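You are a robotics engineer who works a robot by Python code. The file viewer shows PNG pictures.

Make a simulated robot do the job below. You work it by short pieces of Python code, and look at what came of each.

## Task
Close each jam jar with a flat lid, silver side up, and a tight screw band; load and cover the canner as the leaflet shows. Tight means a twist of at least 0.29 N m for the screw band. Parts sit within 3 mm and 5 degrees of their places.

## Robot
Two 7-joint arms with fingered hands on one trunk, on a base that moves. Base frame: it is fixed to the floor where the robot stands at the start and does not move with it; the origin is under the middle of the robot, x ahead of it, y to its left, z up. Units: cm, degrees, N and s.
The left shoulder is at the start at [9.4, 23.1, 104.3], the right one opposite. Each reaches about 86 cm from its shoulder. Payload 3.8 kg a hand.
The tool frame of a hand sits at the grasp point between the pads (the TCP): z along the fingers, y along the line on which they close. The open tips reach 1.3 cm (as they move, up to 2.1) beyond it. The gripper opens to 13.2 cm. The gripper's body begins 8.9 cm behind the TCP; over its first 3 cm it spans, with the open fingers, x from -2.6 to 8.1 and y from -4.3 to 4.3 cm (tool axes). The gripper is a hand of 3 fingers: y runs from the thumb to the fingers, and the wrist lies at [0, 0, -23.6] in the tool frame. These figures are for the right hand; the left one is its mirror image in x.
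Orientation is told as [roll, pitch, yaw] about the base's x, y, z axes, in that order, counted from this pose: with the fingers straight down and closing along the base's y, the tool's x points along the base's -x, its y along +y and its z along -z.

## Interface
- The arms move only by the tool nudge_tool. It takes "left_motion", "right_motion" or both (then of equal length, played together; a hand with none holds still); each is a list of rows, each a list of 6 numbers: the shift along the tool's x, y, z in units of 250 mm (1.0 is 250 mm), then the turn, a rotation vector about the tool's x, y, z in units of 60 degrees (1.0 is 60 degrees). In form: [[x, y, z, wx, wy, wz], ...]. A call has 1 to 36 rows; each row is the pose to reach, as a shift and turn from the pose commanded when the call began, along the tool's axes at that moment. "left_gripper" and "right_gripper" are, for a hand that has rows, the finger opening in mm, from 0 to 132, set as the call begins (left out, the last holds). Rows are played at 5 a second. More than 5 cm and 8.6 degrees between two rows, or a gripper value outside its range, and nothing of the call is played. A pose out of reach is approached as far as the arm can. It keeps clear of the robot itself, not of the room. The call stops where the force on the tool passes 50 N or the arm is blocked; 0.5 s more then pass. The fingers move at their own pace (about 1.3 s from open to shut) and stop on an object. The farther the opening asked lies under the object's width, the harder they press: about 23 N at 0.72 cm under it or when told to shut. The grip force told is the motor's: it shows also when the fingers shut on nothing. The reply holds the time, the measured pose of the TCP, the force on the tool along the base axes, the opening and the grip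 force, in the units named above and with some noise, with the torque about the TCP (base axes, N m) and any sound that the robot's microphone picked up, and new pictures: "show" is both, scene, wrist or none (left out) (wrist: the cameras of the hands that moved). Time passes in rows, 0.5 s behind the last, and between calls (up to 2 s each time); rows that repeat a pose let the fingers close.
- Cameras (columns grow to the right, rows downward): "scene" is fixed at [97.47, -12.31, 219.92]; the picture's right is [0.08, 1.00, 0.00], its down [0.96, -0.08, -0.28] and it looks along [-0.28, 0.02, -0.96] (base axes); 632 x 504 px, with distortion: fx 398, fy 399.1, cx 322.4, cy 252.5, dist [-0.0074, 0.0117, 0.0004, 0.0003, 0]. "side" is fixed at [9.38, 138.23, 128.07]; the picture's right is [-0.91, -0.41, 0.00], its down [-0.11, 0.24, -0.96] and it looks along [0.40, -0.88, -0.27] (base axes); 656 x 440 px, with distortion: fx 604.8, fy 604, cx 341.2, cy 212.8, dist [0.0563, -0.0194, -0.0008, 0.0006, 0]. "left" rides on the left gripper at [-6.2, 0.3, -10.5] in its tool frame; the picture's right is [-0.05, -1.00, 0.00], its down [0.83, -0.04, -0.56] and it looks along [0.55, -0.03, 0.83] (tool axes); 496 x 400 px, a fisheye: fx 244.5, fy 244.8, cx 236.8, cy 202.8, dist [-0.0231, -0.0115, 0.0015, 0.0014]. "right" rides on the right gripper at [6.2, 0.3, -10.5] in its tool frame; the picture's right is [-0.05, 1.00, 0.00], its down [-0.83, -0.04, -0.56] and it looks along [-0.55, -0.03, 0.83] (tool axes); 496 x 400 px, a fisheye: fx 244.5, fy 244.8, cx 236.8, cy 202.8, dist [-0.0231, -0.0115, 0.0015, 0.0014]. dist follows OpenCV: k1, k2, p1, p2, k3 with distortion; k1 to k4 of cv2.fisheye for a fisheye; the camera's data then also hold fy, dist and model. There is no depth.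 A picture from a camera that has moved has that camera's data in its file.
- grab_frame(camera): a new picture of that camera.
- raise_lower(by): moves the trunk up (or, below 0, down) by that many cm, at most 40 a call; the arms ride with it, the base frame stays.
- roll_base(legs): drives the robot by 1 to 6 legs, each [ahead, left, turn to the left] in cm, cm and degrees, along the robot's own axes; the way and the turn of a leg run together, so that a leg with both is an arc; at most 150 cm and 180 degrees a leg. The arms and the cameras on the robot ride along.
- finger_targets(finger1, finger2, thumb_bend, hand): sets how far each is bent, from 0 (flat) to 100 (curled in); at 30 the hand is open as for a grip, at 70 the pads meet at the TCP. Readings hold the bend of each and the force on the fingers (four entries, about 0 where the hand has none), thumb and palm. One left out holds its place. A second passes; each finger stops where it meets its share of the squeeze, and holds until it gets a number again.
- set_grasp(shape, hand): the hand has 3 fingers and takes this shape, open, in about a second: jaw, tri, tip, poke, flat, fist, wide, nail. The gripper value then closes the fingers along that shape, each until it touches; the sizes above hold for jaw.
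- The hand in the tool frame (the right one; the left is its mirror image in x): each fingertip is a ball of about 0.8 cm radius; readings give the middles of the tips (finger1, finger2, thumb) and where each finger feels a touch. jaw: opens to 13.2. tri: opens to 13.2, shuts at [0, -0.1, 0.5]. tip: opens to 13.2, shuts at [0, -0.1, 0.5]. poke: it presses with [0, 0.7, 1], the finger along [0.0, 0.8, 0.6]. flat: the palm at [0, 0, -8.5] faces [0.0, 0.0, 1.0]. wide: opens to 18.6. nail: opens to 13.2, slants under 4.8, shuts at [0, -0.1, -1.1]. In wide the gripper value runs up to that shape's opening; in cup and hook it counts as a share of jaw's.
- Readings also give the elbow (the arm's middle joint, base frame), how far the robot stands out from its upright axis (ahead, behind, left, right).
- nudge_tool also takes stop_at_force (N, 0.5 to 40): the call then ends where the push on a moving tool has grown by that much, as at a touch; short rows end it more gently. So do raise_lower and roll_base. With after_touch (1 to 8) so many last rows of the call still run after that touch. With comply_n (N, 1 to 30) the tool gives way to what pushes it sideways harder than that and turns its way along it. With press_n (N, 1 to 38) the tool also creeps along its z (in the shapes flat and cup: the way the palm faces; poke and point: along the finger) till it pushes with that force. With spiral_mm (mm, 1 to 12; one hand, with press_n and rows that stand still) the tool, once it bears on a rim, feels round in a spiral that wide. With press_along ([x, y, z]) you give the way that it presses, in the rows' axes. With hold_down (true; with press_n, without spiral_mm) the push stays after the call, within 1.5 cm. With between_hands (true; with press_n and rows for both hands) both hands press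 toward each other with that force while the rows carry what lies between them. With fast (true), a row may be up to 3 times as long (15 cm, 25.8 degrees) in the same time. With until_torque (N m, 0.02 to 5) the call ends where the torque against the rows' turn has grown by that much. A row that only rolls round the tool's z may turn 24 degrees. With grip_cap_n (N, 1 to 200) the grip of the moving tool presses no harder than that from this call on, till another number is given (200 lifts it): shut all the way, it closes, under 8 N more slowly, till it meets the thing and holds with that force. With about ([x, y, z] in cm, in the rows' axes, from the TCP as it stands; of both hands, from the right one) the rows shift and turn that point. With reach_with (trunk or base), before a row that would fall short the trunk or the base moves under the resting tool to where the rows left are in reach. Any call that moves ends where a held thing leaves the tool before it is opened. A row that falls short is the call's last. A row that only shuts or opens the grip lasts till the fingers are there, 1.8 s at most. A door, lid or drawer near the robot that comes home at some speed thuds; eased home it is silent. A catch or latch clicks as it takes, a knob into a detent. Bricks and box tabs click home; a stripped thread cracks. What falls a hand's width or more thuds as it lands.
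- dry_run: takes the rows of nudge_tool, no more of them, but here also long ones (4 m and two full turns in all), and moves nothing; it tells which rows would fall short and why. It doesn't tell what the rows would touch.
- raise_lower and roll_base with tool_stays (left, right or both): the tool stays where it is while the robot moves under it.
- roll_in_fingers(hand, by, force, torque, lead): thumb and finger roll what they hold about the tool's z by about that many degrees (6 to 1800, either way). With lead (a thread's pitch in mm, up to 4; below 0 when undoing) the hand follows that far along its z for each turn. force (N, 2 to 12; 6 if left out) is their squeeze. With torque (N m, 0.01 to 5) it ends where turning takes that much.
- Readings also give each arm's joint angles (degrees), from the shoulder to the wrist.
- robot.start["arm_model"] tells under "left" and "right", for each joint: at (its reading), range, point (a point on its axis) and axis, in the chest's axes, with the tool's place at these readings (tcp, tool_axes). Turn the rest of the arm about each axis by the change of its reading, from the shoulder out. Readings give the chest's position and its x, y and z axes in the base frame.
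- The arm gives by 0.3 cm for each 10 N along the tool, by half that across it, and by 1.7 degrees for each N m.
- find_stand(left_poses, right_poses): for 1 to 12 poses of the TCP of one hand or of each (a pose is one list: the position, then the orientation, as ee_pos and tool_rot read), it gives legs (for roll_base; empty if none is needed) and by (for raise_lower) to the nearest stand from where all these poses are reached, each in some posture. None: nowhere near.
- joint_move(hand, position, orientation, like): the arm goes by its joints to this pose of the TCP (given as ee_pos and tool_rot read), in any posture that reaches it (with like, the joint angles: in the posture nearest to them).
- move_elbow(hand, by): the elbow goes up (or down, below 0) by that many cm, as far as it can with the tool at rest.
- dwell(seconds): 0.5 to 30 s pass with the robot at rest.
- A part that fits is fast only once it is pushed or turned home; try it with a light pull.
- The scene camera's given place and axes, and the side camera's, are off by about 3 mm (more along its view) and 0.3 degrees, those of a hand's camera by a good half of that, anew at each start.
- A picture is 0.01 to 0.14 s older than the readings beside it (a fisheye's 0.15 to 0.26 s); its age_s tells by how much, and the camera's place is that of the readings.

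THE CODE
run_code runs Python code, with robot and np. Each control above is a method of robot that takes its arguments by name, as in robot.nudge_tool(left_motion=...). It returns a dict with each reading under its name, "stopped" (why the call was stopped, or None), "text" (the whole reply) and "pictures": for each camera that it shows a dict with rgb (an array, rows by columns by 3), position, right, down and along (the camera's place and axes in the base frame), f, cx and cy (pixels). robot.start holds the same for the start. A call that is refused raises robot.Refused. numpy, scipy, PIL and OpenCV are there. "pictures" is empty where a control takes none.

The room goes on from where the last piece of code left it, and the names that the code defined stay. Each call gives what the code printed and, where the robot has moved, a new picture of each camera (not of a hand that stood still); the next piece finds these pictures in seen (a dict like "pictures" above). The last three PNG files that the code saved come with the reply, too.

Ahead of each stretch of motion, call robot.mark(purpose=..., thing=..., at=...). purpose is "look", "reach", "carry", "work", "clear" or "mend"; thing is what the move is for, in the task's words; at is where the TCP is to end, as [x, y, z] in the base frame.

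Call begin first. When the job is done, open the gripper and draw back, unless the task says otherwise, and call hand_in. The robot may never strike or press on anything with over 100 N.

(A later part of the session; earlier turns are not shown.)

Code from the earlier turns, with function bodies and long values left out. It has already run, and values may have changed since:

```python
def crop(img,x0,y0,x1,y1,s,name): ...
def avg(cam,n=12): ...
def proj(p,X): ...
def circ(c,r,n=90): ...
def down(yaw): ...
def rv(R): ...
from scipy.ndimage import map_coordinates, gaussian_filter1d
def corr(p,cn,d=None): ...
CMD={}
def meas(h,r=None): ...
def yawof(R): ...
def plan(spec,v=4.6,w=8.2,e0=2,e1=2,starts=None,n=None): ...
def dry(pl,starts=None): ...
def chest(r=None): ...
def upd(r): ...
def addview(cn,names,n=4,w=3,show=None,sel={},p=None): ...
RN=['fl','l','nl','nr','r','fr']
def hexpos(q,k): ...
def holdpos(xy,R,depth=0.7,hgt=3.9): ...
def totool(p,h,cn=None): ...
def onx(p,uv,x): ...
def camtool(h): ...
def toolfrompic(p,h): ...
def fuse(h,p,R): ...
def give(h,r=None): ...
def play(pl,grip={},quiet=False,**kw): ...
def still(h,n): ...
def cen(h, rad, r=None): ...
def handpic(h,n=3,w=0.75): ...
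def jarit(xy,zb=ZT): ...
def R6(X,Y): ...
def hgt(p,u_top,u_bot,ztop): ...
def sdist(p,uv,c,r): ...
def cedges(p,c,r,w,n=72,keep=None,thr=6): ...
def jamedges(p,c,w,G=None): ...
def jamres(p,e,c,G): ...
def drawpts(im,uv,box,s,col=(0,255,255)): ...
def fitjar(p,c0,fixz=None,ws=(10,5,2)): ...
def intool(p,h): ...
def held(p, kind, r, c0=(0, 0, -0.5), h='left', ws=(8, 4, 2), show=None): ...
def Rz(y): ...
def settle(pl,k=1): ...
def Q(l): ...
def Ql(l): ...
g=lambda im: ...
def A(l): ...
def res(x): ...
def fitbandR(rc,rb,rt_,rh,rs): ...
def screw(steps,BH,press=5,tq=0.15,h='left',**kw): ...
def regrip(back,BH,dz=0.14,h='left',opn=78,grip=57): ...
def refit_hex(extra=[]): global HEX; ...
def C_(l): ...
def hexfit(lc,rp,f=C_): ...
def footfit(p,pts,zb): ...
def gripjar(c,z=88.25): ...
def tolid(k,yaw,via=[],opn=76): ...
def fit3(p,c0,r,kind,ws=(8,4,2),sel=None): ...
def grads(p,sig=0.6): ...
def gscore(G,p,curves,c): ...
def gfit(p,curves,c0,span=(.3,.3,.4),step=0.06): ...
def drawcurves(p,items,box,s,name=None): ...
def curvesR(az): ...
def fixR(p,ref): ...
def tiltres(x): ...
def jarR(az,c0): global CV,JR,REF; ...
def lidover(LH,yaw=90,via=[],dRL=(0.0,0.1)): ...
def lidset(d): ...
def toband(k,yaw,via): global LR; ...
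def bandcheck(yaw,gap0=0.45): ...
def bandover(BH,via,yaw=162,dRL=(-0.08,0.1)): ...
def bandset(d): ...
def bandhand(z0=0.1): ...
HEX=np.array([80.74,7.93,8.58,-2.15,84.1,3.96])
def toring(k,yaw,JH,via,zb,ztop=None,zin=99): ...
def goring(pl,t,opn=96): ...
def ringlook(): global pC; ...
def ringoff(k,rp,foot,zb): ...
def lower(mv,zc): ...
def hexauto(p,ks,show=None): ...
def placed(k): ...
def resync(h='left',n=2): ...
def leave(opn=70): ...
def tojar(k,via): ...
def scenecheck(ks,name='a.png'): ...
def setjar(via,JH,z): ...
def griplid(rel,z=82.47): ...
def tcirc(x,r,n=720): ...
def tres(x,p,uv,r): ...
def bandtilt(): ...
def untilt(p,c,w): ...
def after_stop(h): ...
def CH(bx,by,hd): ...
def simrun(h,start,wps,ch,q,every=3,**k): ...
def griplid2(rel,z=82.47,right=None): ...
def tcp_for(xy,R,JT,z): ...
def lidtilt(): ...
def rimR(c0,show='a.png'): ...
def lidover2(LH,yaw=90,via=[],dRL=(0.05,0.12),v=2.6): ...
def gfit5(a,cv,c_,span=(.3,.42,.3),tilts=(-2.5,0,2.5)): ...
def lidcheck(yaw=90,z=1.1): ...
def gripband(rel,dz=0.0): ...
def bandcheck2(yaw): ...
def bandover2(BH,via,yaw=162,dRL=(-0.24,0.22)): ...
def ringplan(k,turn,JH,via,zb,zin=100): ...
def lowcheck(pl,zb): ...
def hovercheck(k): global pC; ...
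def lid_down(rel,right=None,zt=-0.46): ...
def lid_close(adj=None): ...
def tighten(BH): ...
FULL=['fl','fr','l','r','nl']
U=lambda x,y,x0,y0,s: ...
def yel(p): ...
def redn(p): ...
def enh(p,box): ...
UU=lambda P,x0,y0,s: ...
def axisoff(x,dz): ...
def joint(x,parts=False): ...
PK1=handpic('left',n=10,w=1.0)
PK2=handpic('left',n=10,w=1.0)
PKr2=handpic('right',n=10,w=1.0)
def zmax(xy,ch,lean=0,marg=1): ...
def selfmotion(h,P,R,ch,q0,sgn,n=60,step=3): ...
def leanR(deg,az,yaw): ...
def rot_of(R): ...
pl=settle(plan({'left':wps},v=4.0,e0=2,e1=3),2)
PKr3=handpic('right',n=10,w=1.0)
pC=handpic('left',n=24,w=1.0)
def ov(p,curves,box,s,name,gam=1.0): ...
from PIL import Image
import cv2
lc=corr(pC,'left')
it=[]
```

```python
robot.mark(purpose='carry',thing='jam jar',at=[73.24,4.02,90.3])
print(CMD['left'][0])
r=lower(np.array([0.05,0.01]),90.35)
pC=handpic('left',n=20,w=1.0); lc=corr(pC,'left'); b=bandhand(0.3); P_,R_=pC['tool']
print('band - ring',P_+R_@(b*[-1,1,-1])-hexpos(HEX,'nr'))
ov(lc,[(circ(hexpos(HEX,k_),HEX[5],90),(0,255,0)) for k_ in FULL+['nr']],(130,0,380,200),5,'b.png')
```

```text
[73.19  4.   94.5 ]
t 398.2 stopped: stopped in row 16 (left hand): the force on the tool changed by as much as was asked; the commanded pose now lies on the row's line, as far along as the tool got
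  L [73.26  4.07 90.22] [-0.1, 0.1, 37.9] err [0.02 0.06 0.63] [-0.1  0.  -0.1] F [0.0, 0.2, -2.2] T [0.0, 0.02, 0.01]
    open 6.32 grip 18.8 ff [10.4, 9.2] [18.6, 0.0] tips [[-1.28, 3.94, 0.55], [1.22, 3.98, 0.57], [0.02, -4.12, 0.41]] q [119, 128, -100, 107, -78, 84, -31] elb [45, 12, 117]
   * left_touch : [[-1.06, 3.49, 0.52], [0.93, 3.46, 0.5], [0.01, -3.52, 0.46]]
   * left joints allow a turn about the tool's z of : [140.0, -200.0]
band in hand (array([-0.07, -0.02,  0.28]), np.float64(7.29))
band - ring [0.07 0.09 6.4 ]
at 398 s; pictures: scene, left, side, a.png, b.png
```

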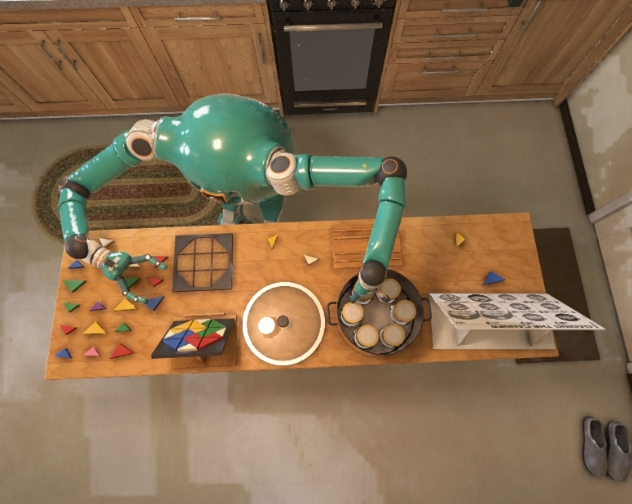

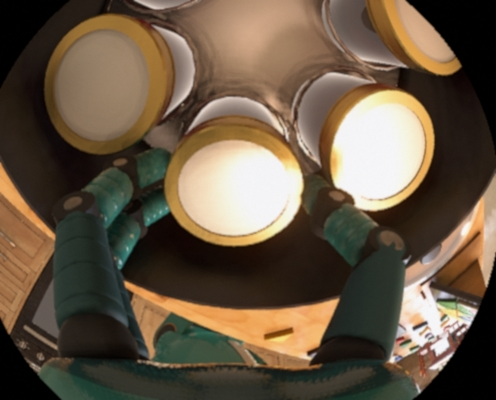

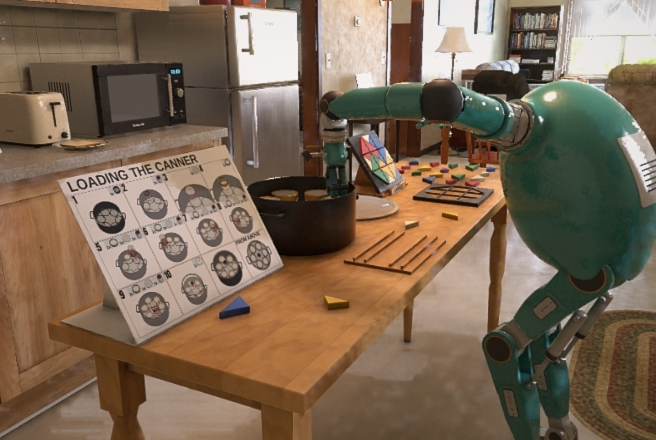

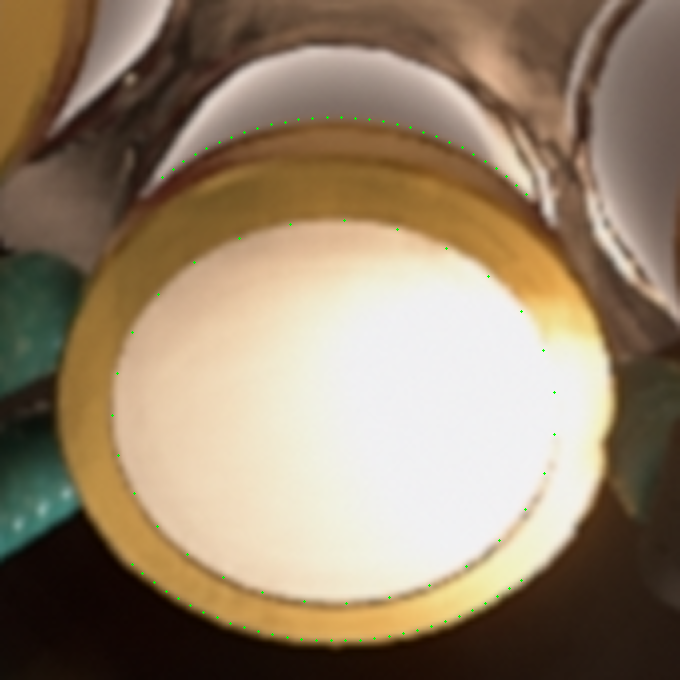

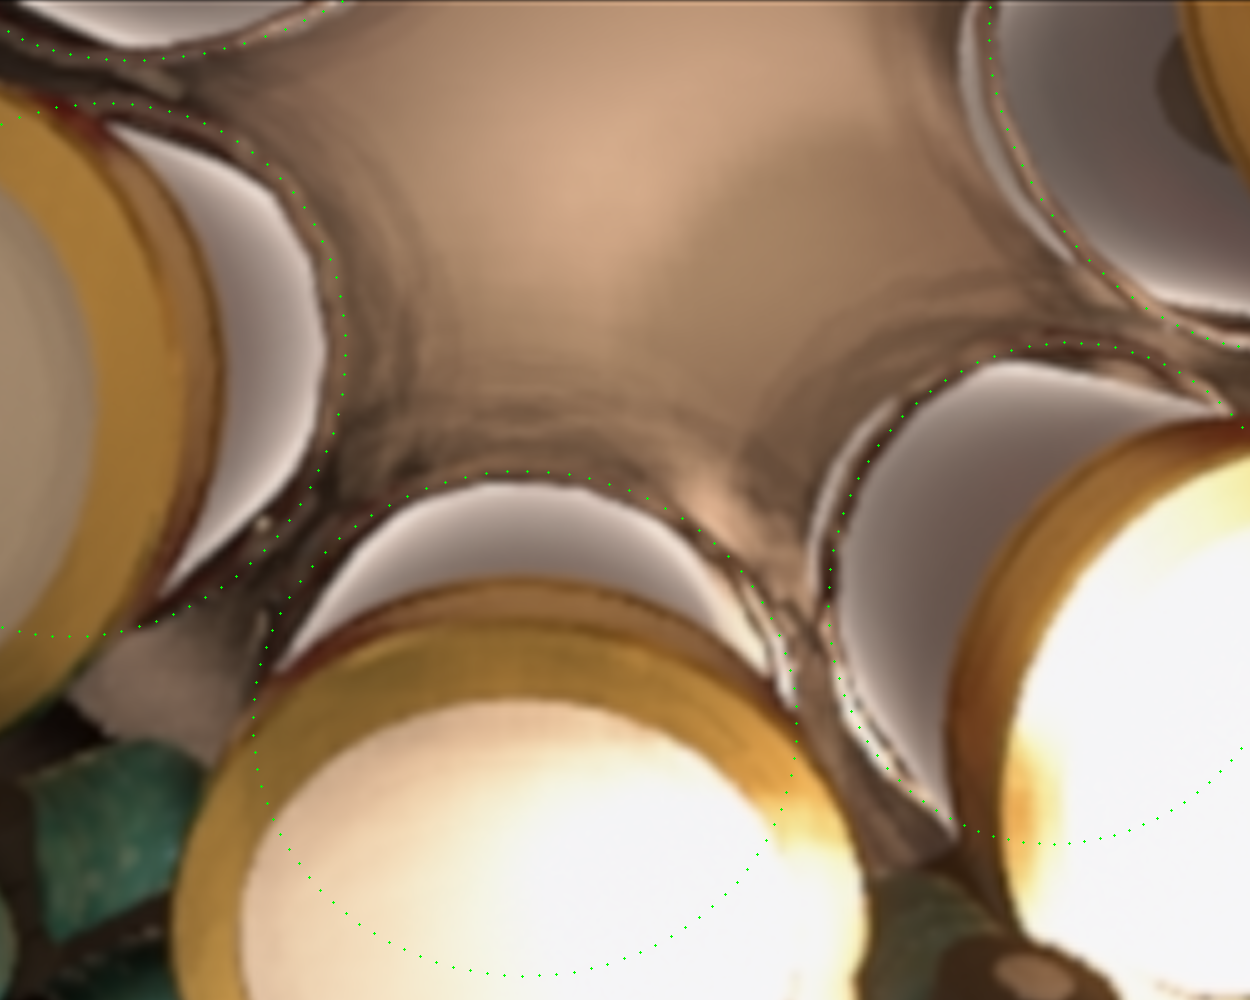

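```python
print(hexauto(pC,RN))
crop(g(PK1['rgb']),70,35,140,95,12,'a.png')
crop(g(PK2['rgb']),230,0,300,50,12,'b.png')
im1=crop(g(PKr2['rgb']),175,85,230,125,14,'c1.png'); im2=crop(g(PKr3['rgb']),178,108,233,148,14,'c2.png')
A=np.vstack([np.array(Image.open('c1.png')),np.array(Image.open('c2.png'))]); Image.fromarray(A).save('c.png')
Image.open('a.png').save('a.png'); Image.open('b.png').save('b.png')
```

```text
(array([-0.23,  0.36,  0.48]), np.float64(0.49), 246)
at 398 s; pictures: c.png, a.png, b.png
```

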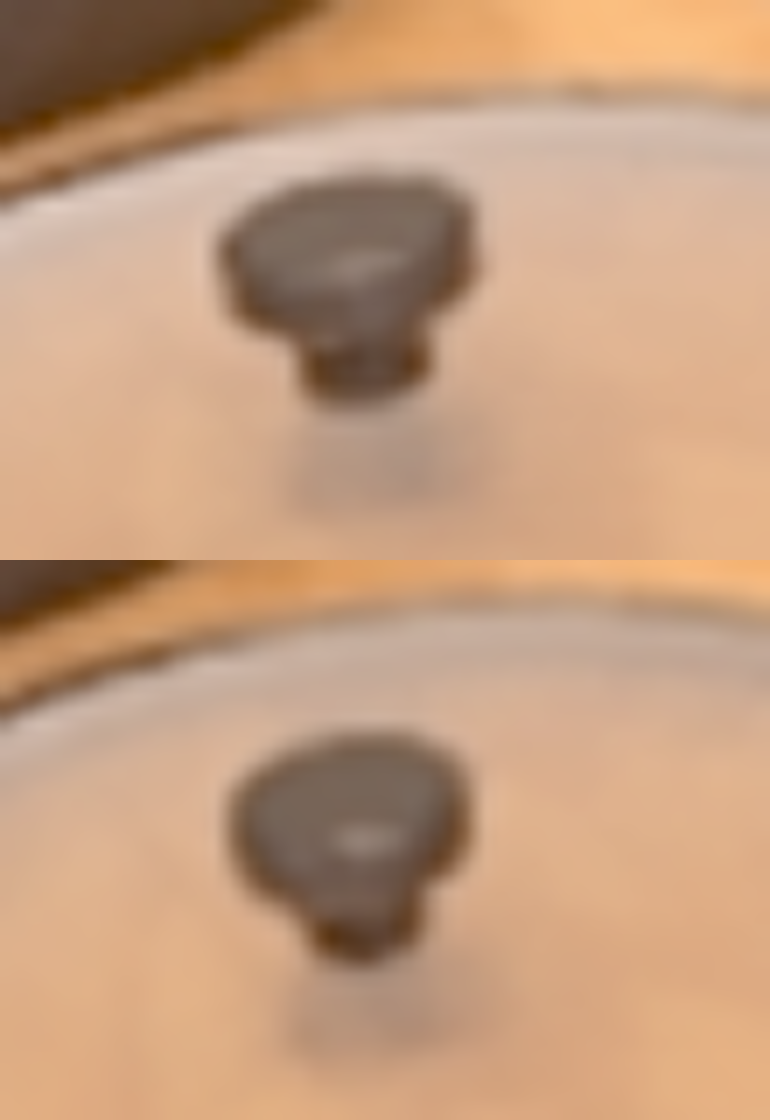

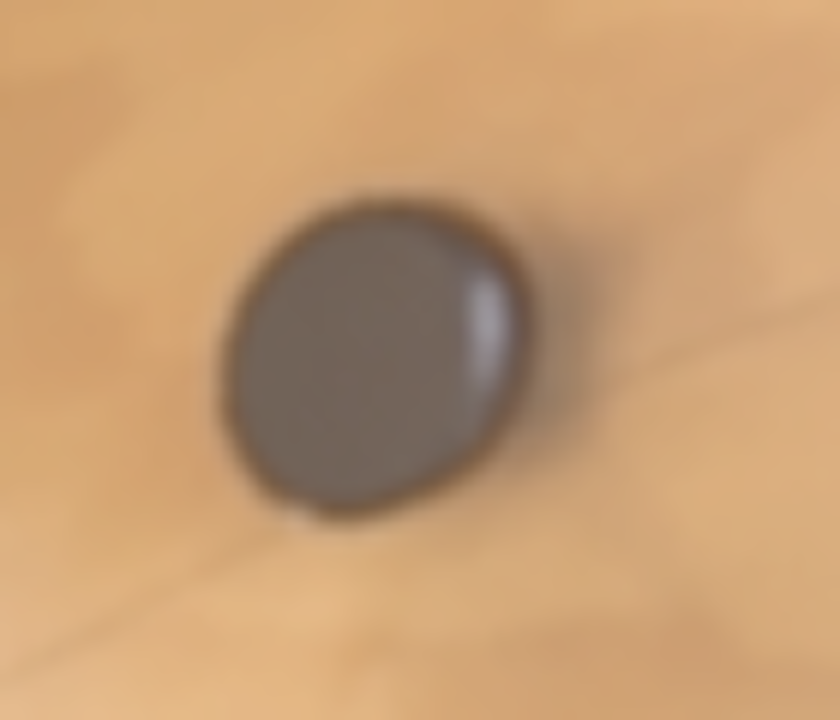

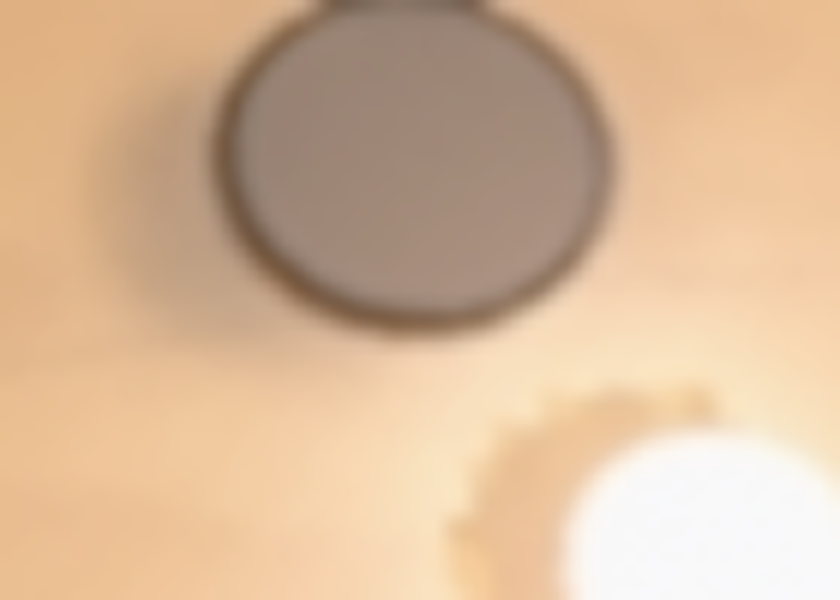

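```python
K1,K2,K3,K4=corr(PK1,'left'),corr(PK2,'left'),corr(PKr2,'right'),corr(PKr3,'right')
def uvc(x0,y0,s,pts): return np.array([[x0+(u+0.5)/s-0.5,y0+(v+0.5)/s-0.5] for u,v in pts])
E1=uvc(70,35,12,[(390,195),(470,215),(525,280),(533,335),(505,425),(440,490),(345,523),(270,495),(220,400),(240,295),(300,222)])
E2=uvc(230,0,12,[(215,150),(240,65),(240,240),(320,315),(420,338),(520,310),(595,235),(615,165),(585,75)])
E3=uvc(175,85,14,[(218,260),(250,207),(320,178),(400,170),(455,188),(478,245),(462,298),(240,318),(280,336)])
E4=uvc(178,108,14,[(228,820-560),(255,768-560),(320,735-560),(390,730-560),(450,755-560),(472,810-560),(455,865-560),(250,880-560)])
from scipy.optimize import least_squares
def silres(q,p,E):
    c=np.array([q[0],q[1],q[2]]); U=np.vstack([proj(p,circ(c,q[3],72)),proj(p,circ(c-[0,0,q[4]],q[3],72))]).astype(np.float32)
    H=cv2.convexHull(U); return [cv2.pointPolygonTest(H,(float(u),float(v)),True) for u,v in E]
def res(q): return np.r_[silres(q,K1,E1),silres(q,K2,E2),silres(np.r_[q[0]+q[5],q[1]+q[6],q[2]+q[7],q[3:5]],K3,E3),silres(np.r_[q[0]+q[5],q[1]+q[6],q[2]+q[7],q[3:5]],K4,E4),q[5:8]*3]
s=least_squares(res,[80.6,-24.2,83.7,1.8,0.9,0.01,0.01,0.01],diff_step=None,jac=lambda q:np.array([(res(q+0.01*e)-res(q-0.01*e))/0.02 for e in np.eye(8)]).T)
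print(s.x,np.round(s.fun,1)); KN=s.x[:5].copy()
c=KN[:3]
ov(K3,[(circ(c,KN[3],40),(0,255,0)),(circ(c-[0,0,KN[4]],KN[3],40),(0,255,0)),(circ(np.r_[c[:2],81.0],1.0,30),(255,0,0)),(circ(np.r_[c[:2],80.0],14.4,200),(0,0,255)),(circ(np.r_[c[:2],81.0],14.4,200),(255,255,0))],(130,80,270,165),10,'a.png',0.8)
ov(K1,[(circ(c,KN[3],40),(0,255,0)),(circ(np.r_[c[:2],80.0],14.4,200),(0,0,255)),(circ(np.r_[c[:2],81.0],14.4,200),(255,255,0))],(35,0,220,165),7,'b.png',0.8)
```

```text
[ 80.41 -24.17  84.37   1.89   1.06   0.25   0.12   0.19] [ 0.4  0.8 -0.  -0.3 -0.4 -0.5 -1.  -0.1  0.5  0.8  0.7 -0.5 -1.1  0.4
  0.6  0.7  0.7  0.4 -0.3 -0.9  0.1  0.6  0.3  0.1  0.3 -0.5 -0.7  0.2
 -0.3 -0.3 -0.5 -0.8 -0.7  0.1  0.1  0.6  0.4  0.7  0.4  0.6]
at 398 s; pictures: a.png, b.png
```

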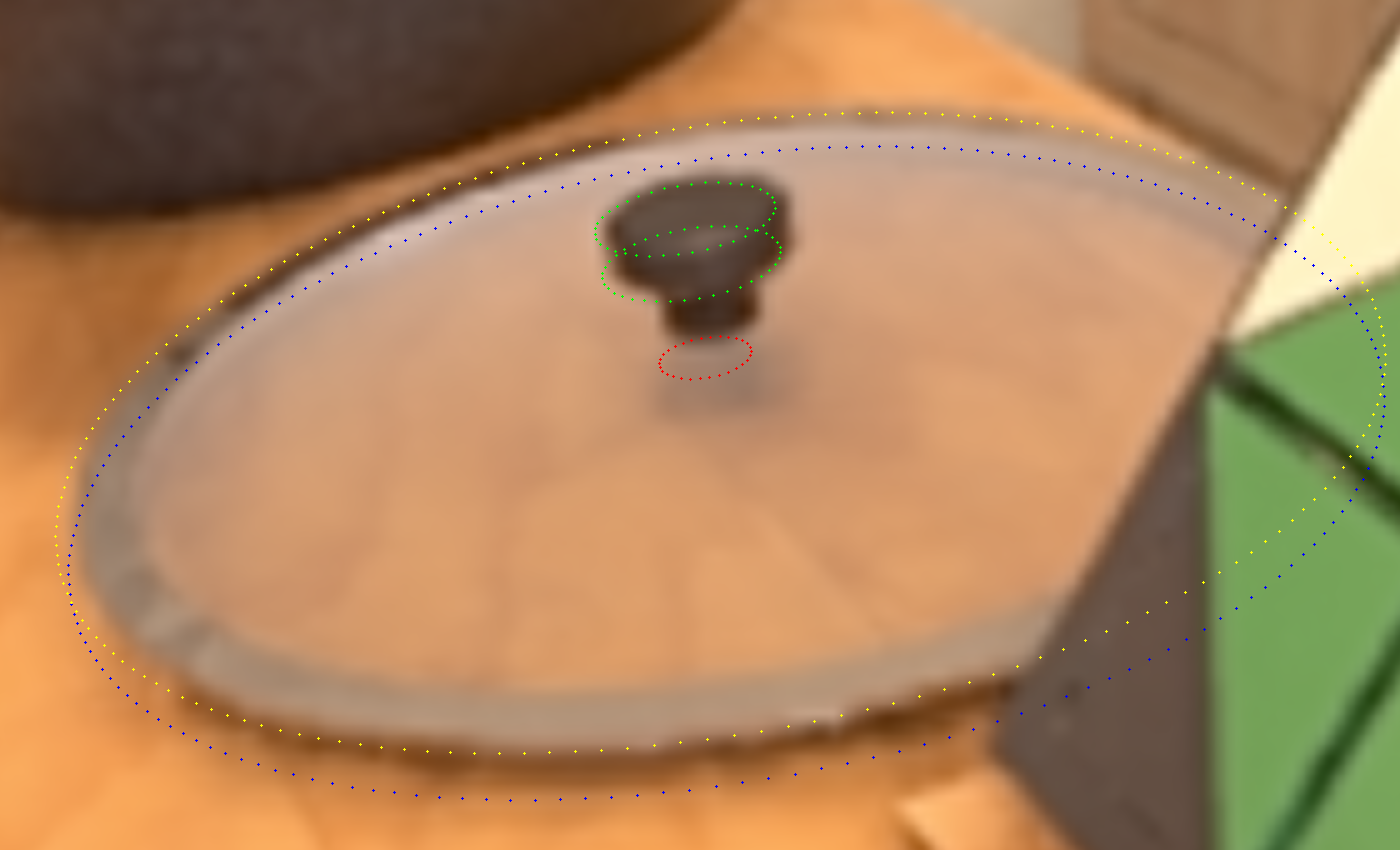

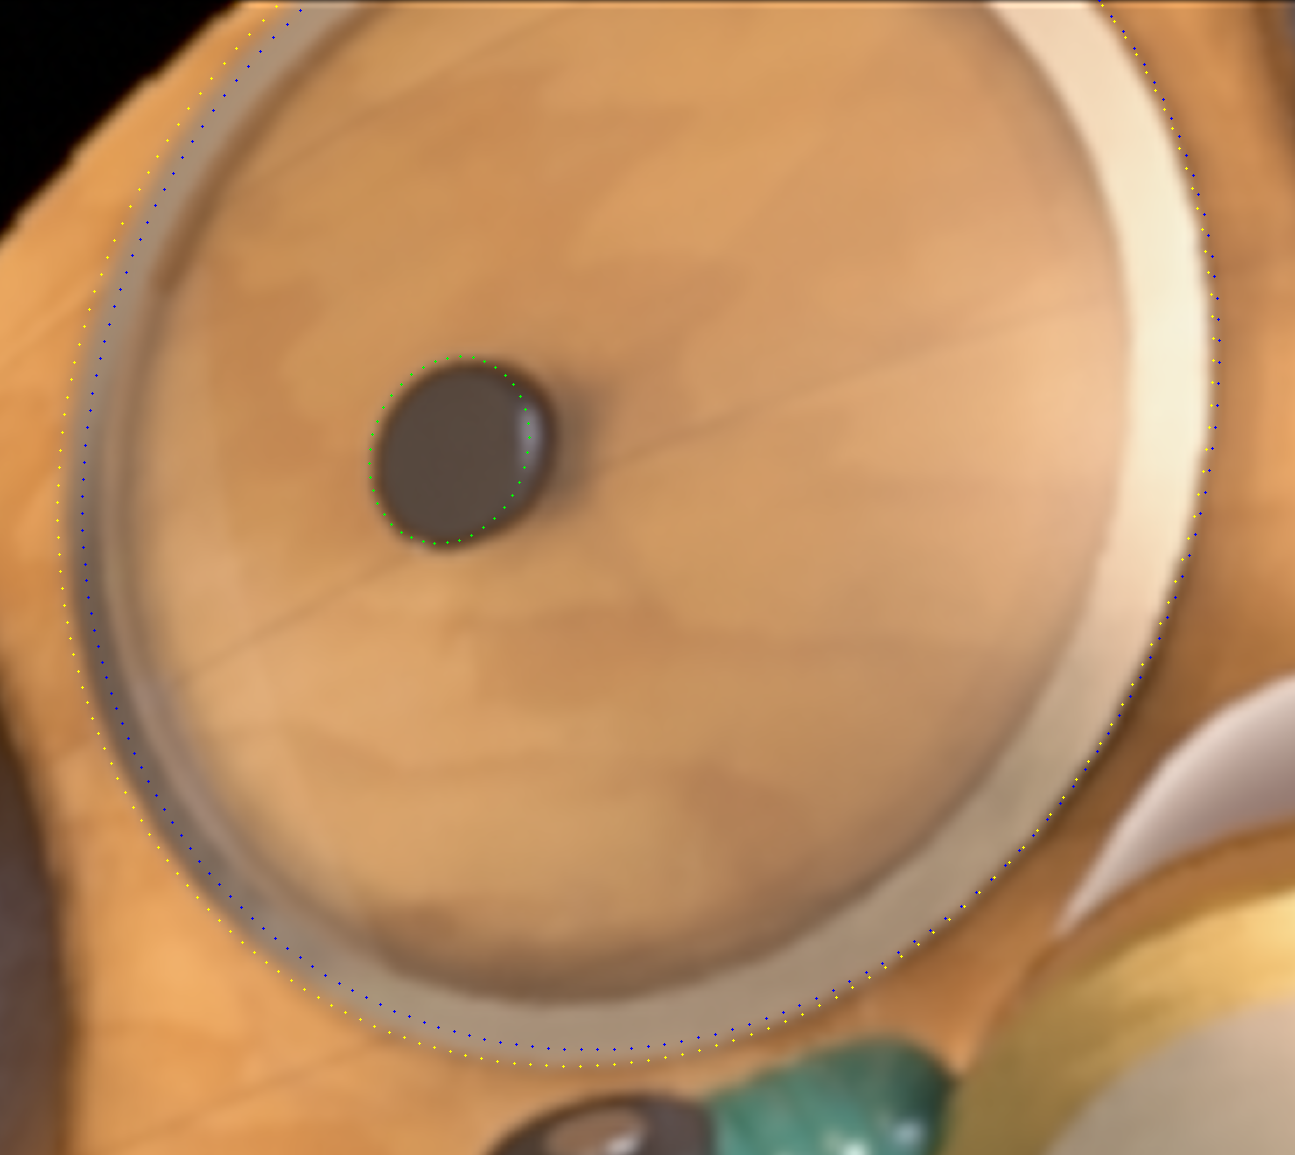

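```python
SC=corr(avg('scene',12),'scene')
ov(SC,[(circ(np.r_[KN[:2],81.0],14.25,120),(0,255,0)),(circ(np.r_[KN[:2],90.5],14.25,120),(0,0,255))],(205,270,365,375),8,'a.png',0.8)
ov(K2,[(circ(np.r_[KN[:2],81.0],14.25,200),(0,255,0)),(circ(np.r_[KN[:2],90.5],14.25,200),(0,0,255))],(40,0,200,120),8,'b.png',0.7)
ov(K4,[(circ(np.r_[KN[:2],81.0],14.25,200),(0,255,0)),(circ(np.r_[KN[:2],90.5],14.25,200),(0,0,255))],(110,40,290,190),7,'c.png',0.6)
```

```text
at 398 s; pictures: a.png, b.png, c.png
```

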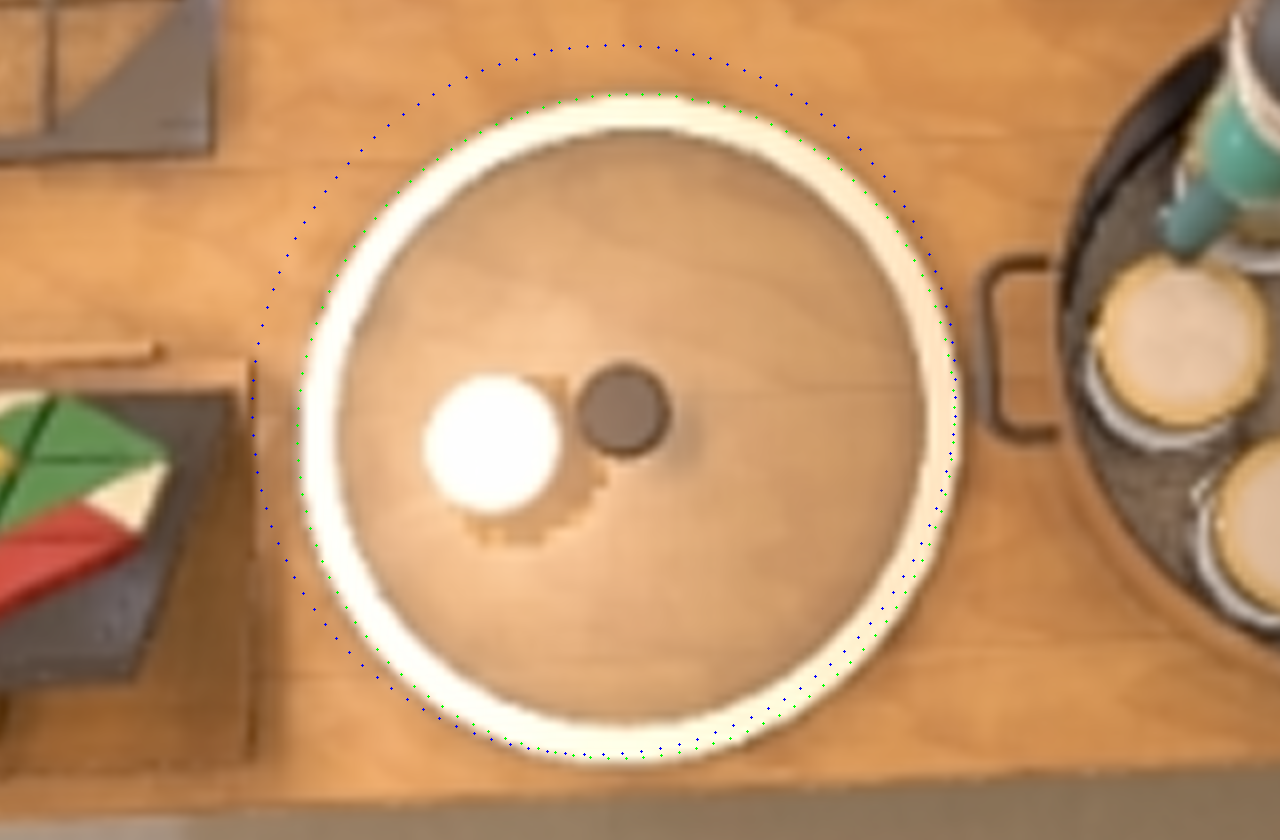

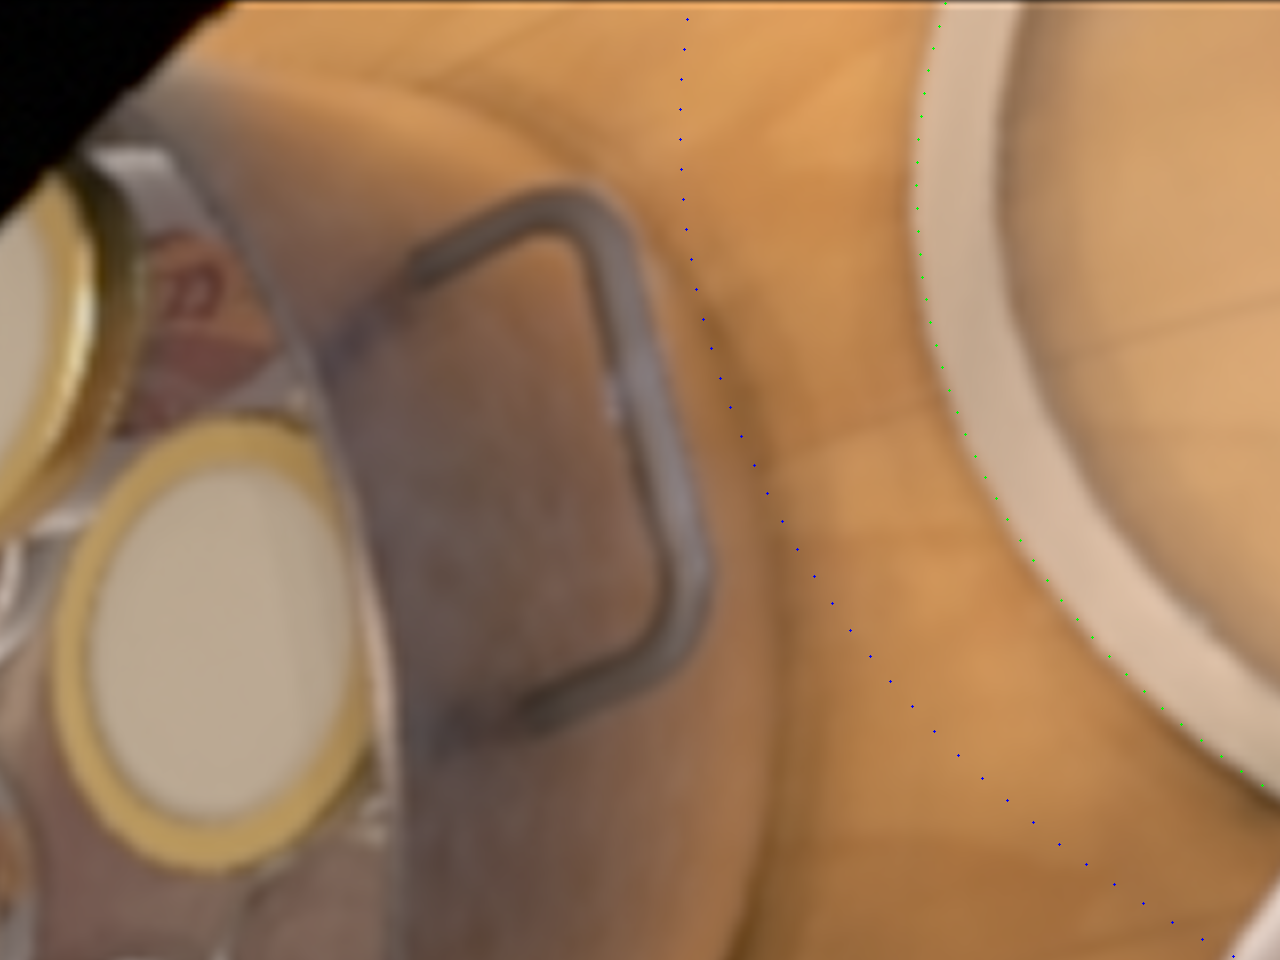

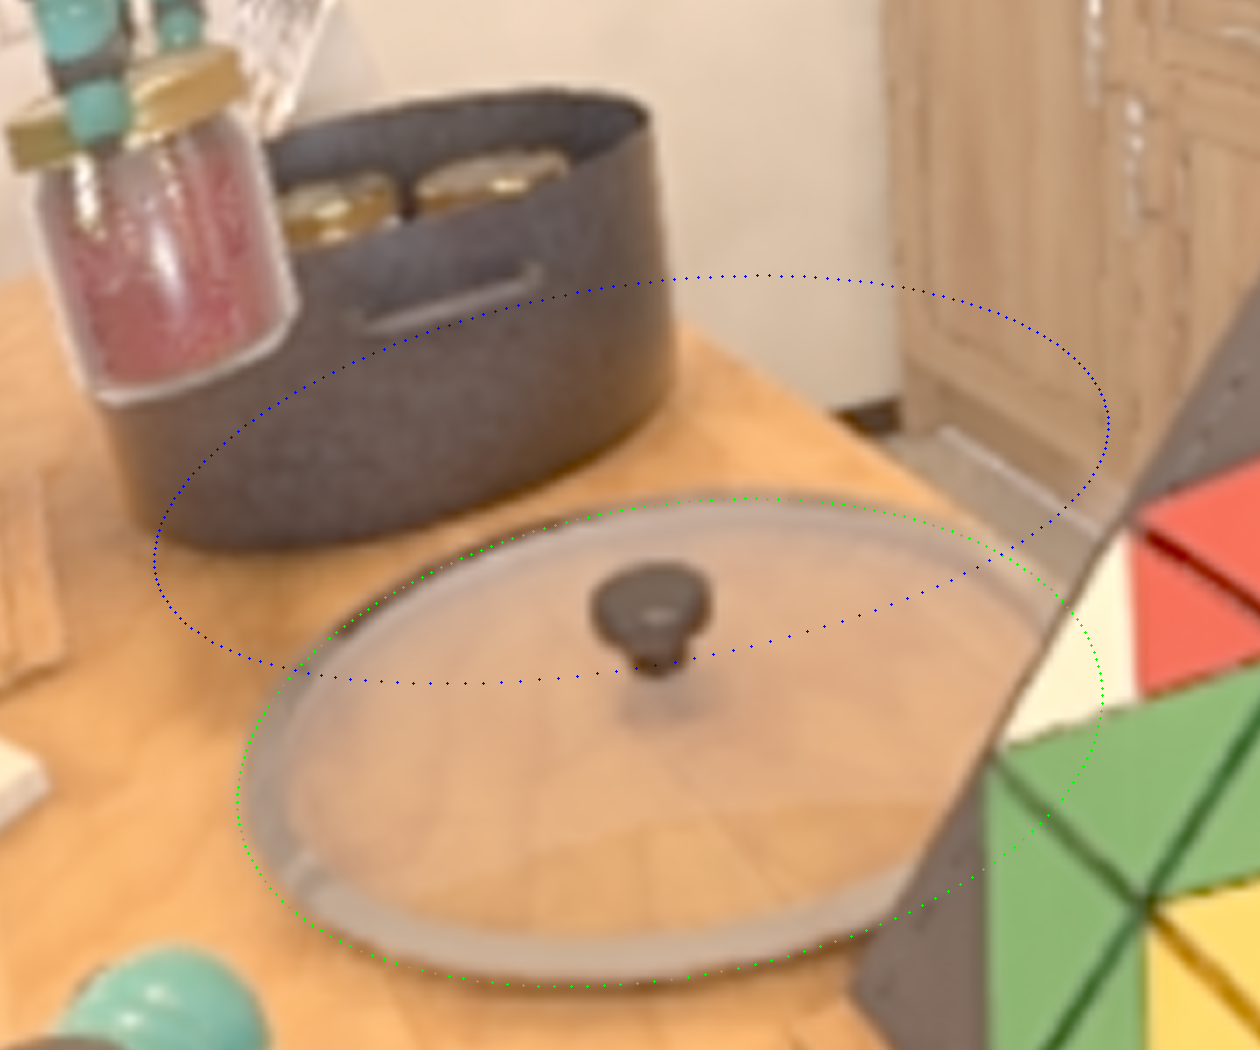

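```python
leave(70)
p0=CMD['left'][0].copy(); print(p0,yawof(CMD['left'][1]))
YK=10
wps=[([p0[0],p0[1],97.5],0,2.5),([79.5,-18,96.5],down(YK+3),5),([80.45,-24.15,92],down(YK),2),([80.45,-24.15,88.3],down(YK))]
pl=settle(plan({'left':wps},v=4.2,e0=3,e1=3),2)
for (p,R) in pl['left']: print(p.round(2),round(yawof(R),1), round(np.linalg.norm(p[:2]-HEX[:2]),2))
d=dry(pl); print(d)
if d.startswith('every row'):
    robot.mark(purpose='reach',thing='canner cover',at=[80.45,-24.15,83.9])
    r=play(pl)
    FULL.append('nr')
    PK5=handpic('left',n=12,w=0.8); K5=corr(PK5,'left'); c=KN[:3]
    ov(K5,[(circ(c,KN[3],40),(0,255,0)),(circ(c-[0,0,KN[4]],KN[3],40),(0,255,0)),(circ(np.r_[c[:2],82.0],1.0,30),(255,0,0))],(185,80,285,180),10,'b.png',0.7)
    scenecheck(FULL)
```

```text
t 399.1 stopped: None
  L [73.24  4.08 90.2 ] [-0.2, 0.0, 37.9] err [-0.02  0.01 -0.09] [-0.1 -0.1 -0.1] F [0.0, 0.3, 0.6] T [-0.03, 0.04, -0.05]
    open 6.86 grip 0.0 ff [0.1, 0.1] [1.0, 0.0] tips [[-1.2, 4.24, 0.53], [1.23, 4.33, 0.6], [-0.03, -4.42, 0.35]] q [119, 128, -100, 107, -78, 84, -31] elb [44, 12, 116]
   * left_mean force : [-0.16, 0.04, -0.8]
   * left_touch : [None, None, [-0.44, -4.81, 0.51]]
   * right_mean force : [0.06, 0.17, -0.18]
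   * left joints allow a turn about the tool's z of : [140.0, -200.0]
[73.25  4.07 90.23] 37.89997818337325
[73.25  4.07 91.24] 37.9 8.43
[73.25  4.07 93.24] 37.9 8.43
[73.31  3.87 96.22] 37.9 8.47
[74.27  0.47 97.34] 34.2 9.87
[75.36 -3.38 97.16] 29.7 12.52
[76.45 -7.23 96.99] 25.2 15.76
[ 77.54 -11.08  96.81] 20.7 19.28
[ 78.62 -14.93  96.56] 16.1 22.96
[ 79.53 -18.7   95.58] 12.5 26.65
[ 80.13 -22.07  93.52] 11.0 30.0
[ 80.42 -23.96  91.29] 10.0 31.89
[ 80.45 -24.15  89.3 ] 10.0 32.08
[ 80.45 -24.15  88.3 ] 10.0 32.08
[ 80.45 -24.15  88.3 ] 10.0 32.08
[ 80.45 -24.15  88.3 ] 10.0 32.08
every row is in reach
left fingertips at the last pose, as now bent (base frame): [[80.9, -19.8, 87.7], [78.6, -20.2, 87.6], [81.3, -28.5, 87.8]]
t 402.4 stopped: None
  L [ 80.38 -24.2   88.04] [-0.1, 0.1, 10.4] err [-0.07 -0.05 -0.26] [-0.1  0.1  0.4] F [0.6, -0.3, 0.5] T [0.0, -0.01, -0.02]
    open 6.98 grip 0.0 ff [0.1, 0.0] [0.1, 0.1] tips [[-1.12, 4.3, 0.57], [1.23, 4.33, 0.6], [-0.03, -4.42, 0.35]] q [117, 88, -91, 106, -78, 80, -18] elb [64, 0, 117]
   * left_mean force : [0.07, -0.5, 0.09]
   * right_mean force : [-0.07, -0.43, -0.29]
   * left joints allow a turn about the tool's z of : [150.0, -190.0]
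fl [ 0.16 -0.15]; fr [0.03 0.06]; l [0.09 0.1 ]; r [-0.01  0.01]; nl [ 0.03 -0.02]; nr [ 0.03 -0.03];
at 402 s; pictures: scene, left, side, b.png, a.png
```

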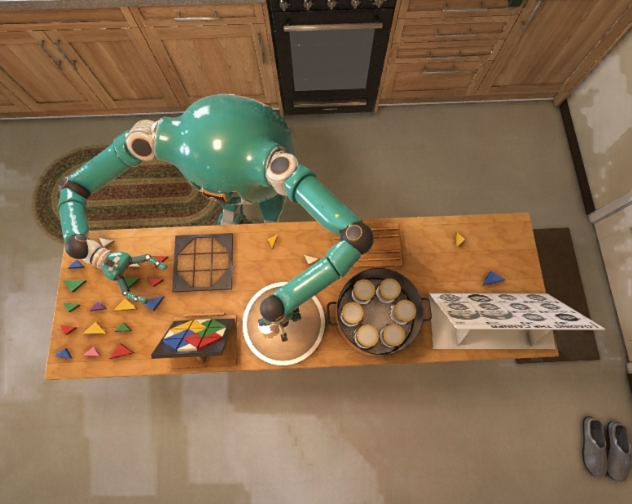

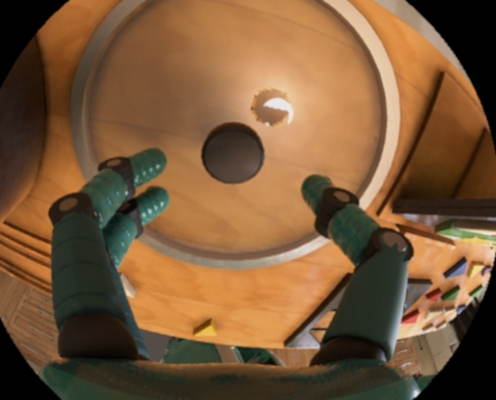

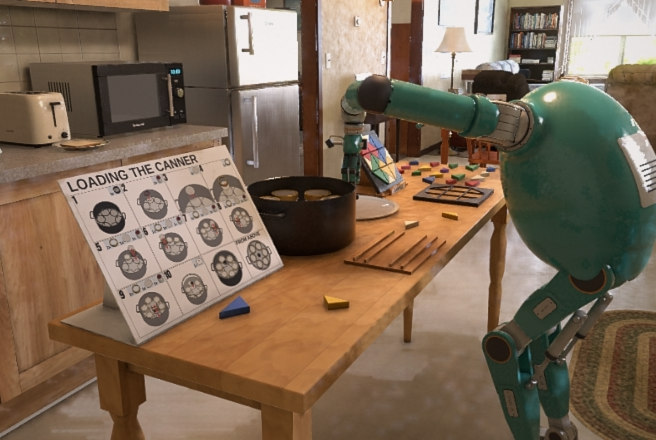

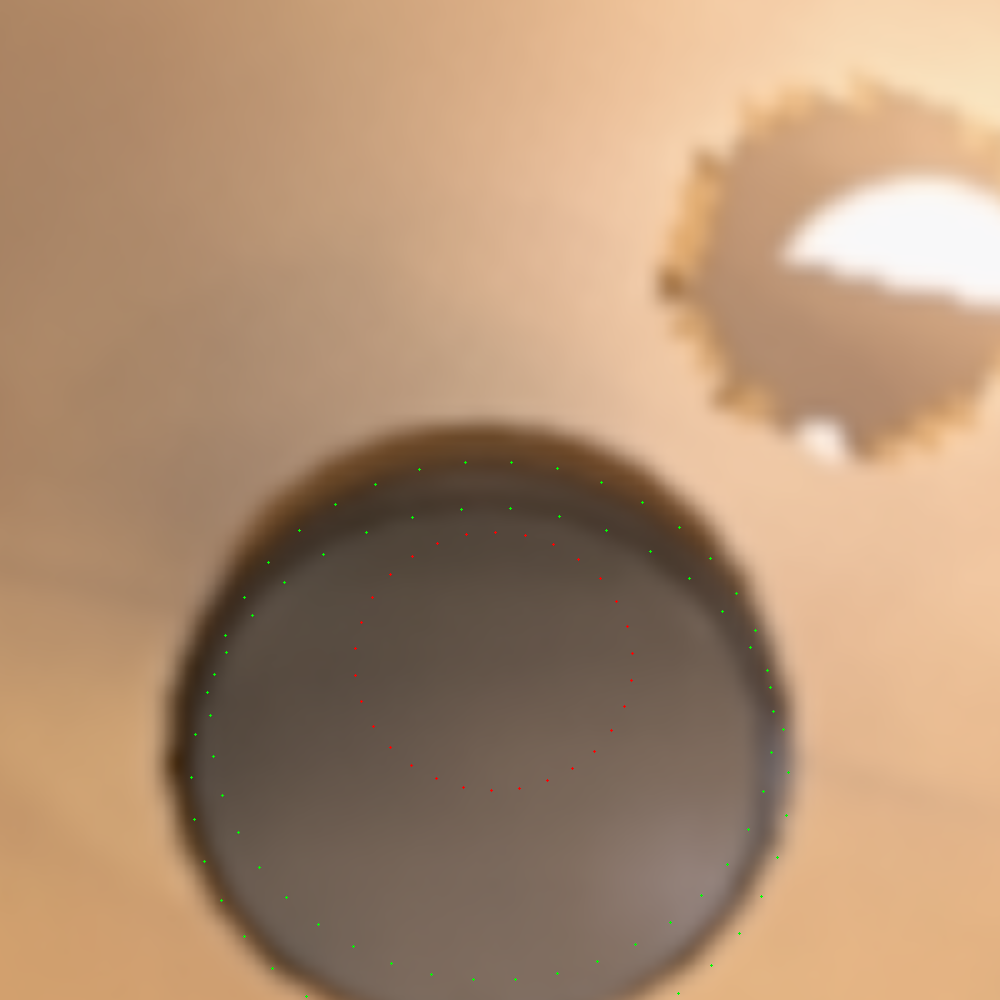

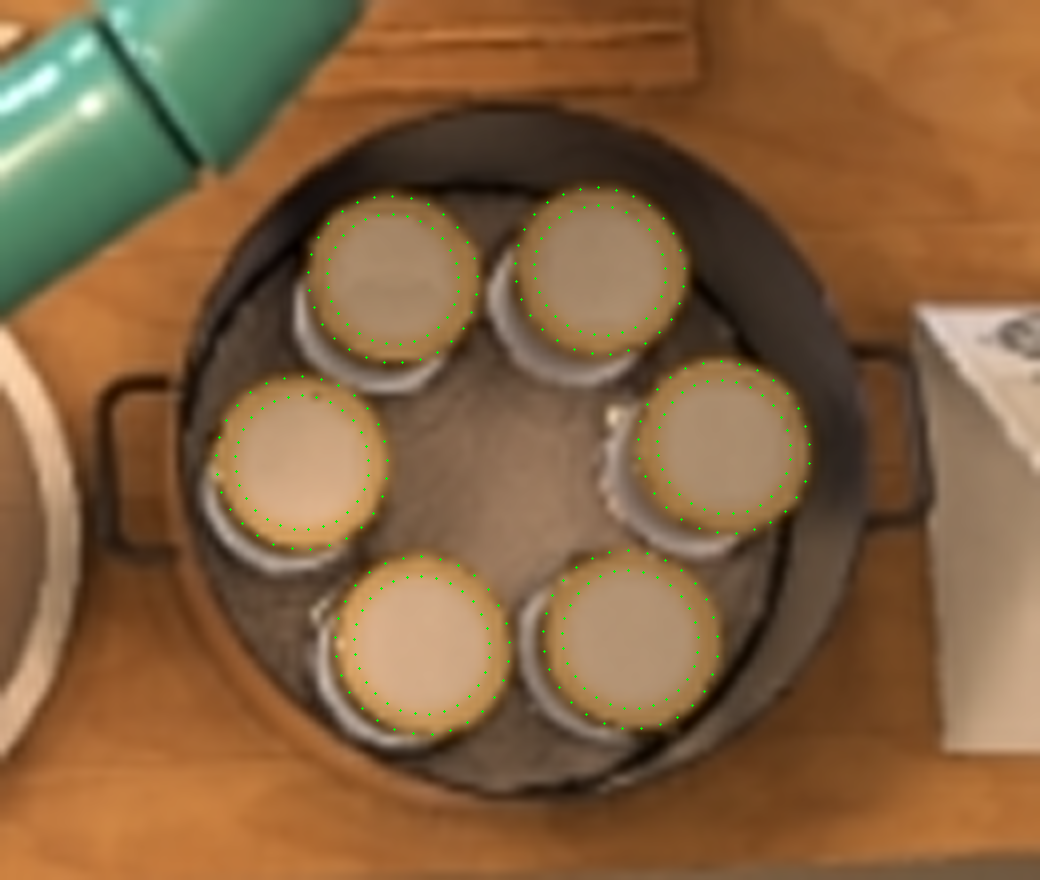

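```python
def edgepts(p,c,r0,r1,angs,thr=None):
    I=cv2.GaussianBlur(p['rgbf'].mean(2).astype(np.float32),(0,0),0.5); out=[]
    for a in np.radians(angs):
        rs=np.arange(r0,r1,0.1); U=np.array(c)+rs[:,None]*[np.cos(a),np.sin(a)]
        v=map_coordinates(I,[U[:,1],U[:,0]],order=1); d=np.gradient(v); out.append(U[np.argmax(d)])
    return np.array(out)
E5=edgepts(K5,(233,153),24,37,np.arange(0,360,12))
def res(q): return np.r_[2*np.array(silres(q,K5,E5)),silres(np.r_[q[0]+q[8],q[1]+q[9],q[2:5]],K1,E1),silres(np.r_[q[0]+q[10],q[1]+q[11],q[2:5]],K2,E2),silres(np.r_[q[0]+q[5],q[1]+q[6],q[2]+q[7],q[3:5]],K3,E3),silres(np.r_[q[0]+q[5],q[1]+q[6],q[2]+q[7],q[3:5]],K4,E4),q[5:8]*3,q[8:]*8]
s=least_squares(res,[*KN,0.01,0.01,0.01,0,0,0,0],jac=lambda q:np.array([(res(q+0.01*e)-res(q-0.01*e))/0.02 for e in np.eye(12)]).T)
print(s.x,np.round(s.fun,1)); KN2=s.x[:5].copy(); c=KN2[:3]
ov(K5,[(circ(c,KN2[3],40),(0,255,0)),(circ(c-[0,0,KN2[4]],KN2[3],40),(0,255,0)),(circ(np.r_[c[:2],81.0],14.25,200),(255,0,0))],(60,0,410,280),4,'b.png',0.7)
print(K5['tool'][0],meas('left')[0])
SD=avg('side',16)
crop(g(SD['rgb']),55,140,290,350,6,'a.png')
```

```text
[ 80.56 -24.07  84.35   1.97   1.07   0.17   0.18   0.13  -0.19  -0.06
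   0.03  -0.12] [ 0.8  0.3 -0.9  0.3 -0.2 -0.3  0.1 -0.7 -0.6  0.7 -0.1  0.3 -0.1  0.5
 -1.   0.5 -0.8  0.2  0.5 -0.3  0.  -0.5 -0.4 -0.6  0.7 -0.5 -0.3  0.1
  0.9 -1.1  0.5  0.9  0.3  0.2  0.3  0.3 -0.1  0.8  1.1  1.1  0.9  0.5
  0.4  0.7  0.2  0.   0.1  0.3  0.2  0.2  0.4  0.7  0.3  0.2  0.5 -0.1
 -0.4  0.5 -0.1 -0.  -0.3 -0.7 -0.5  0.4  0.5  0.8  0.7  0.5  0.5  0.4
 -1.5 -0.5  0.2 -1. ]
[ 80.45 -24.17  88.16] [ 80.38 -24.2   88.04]
at 402 s; pictures: b.png, a.png
```

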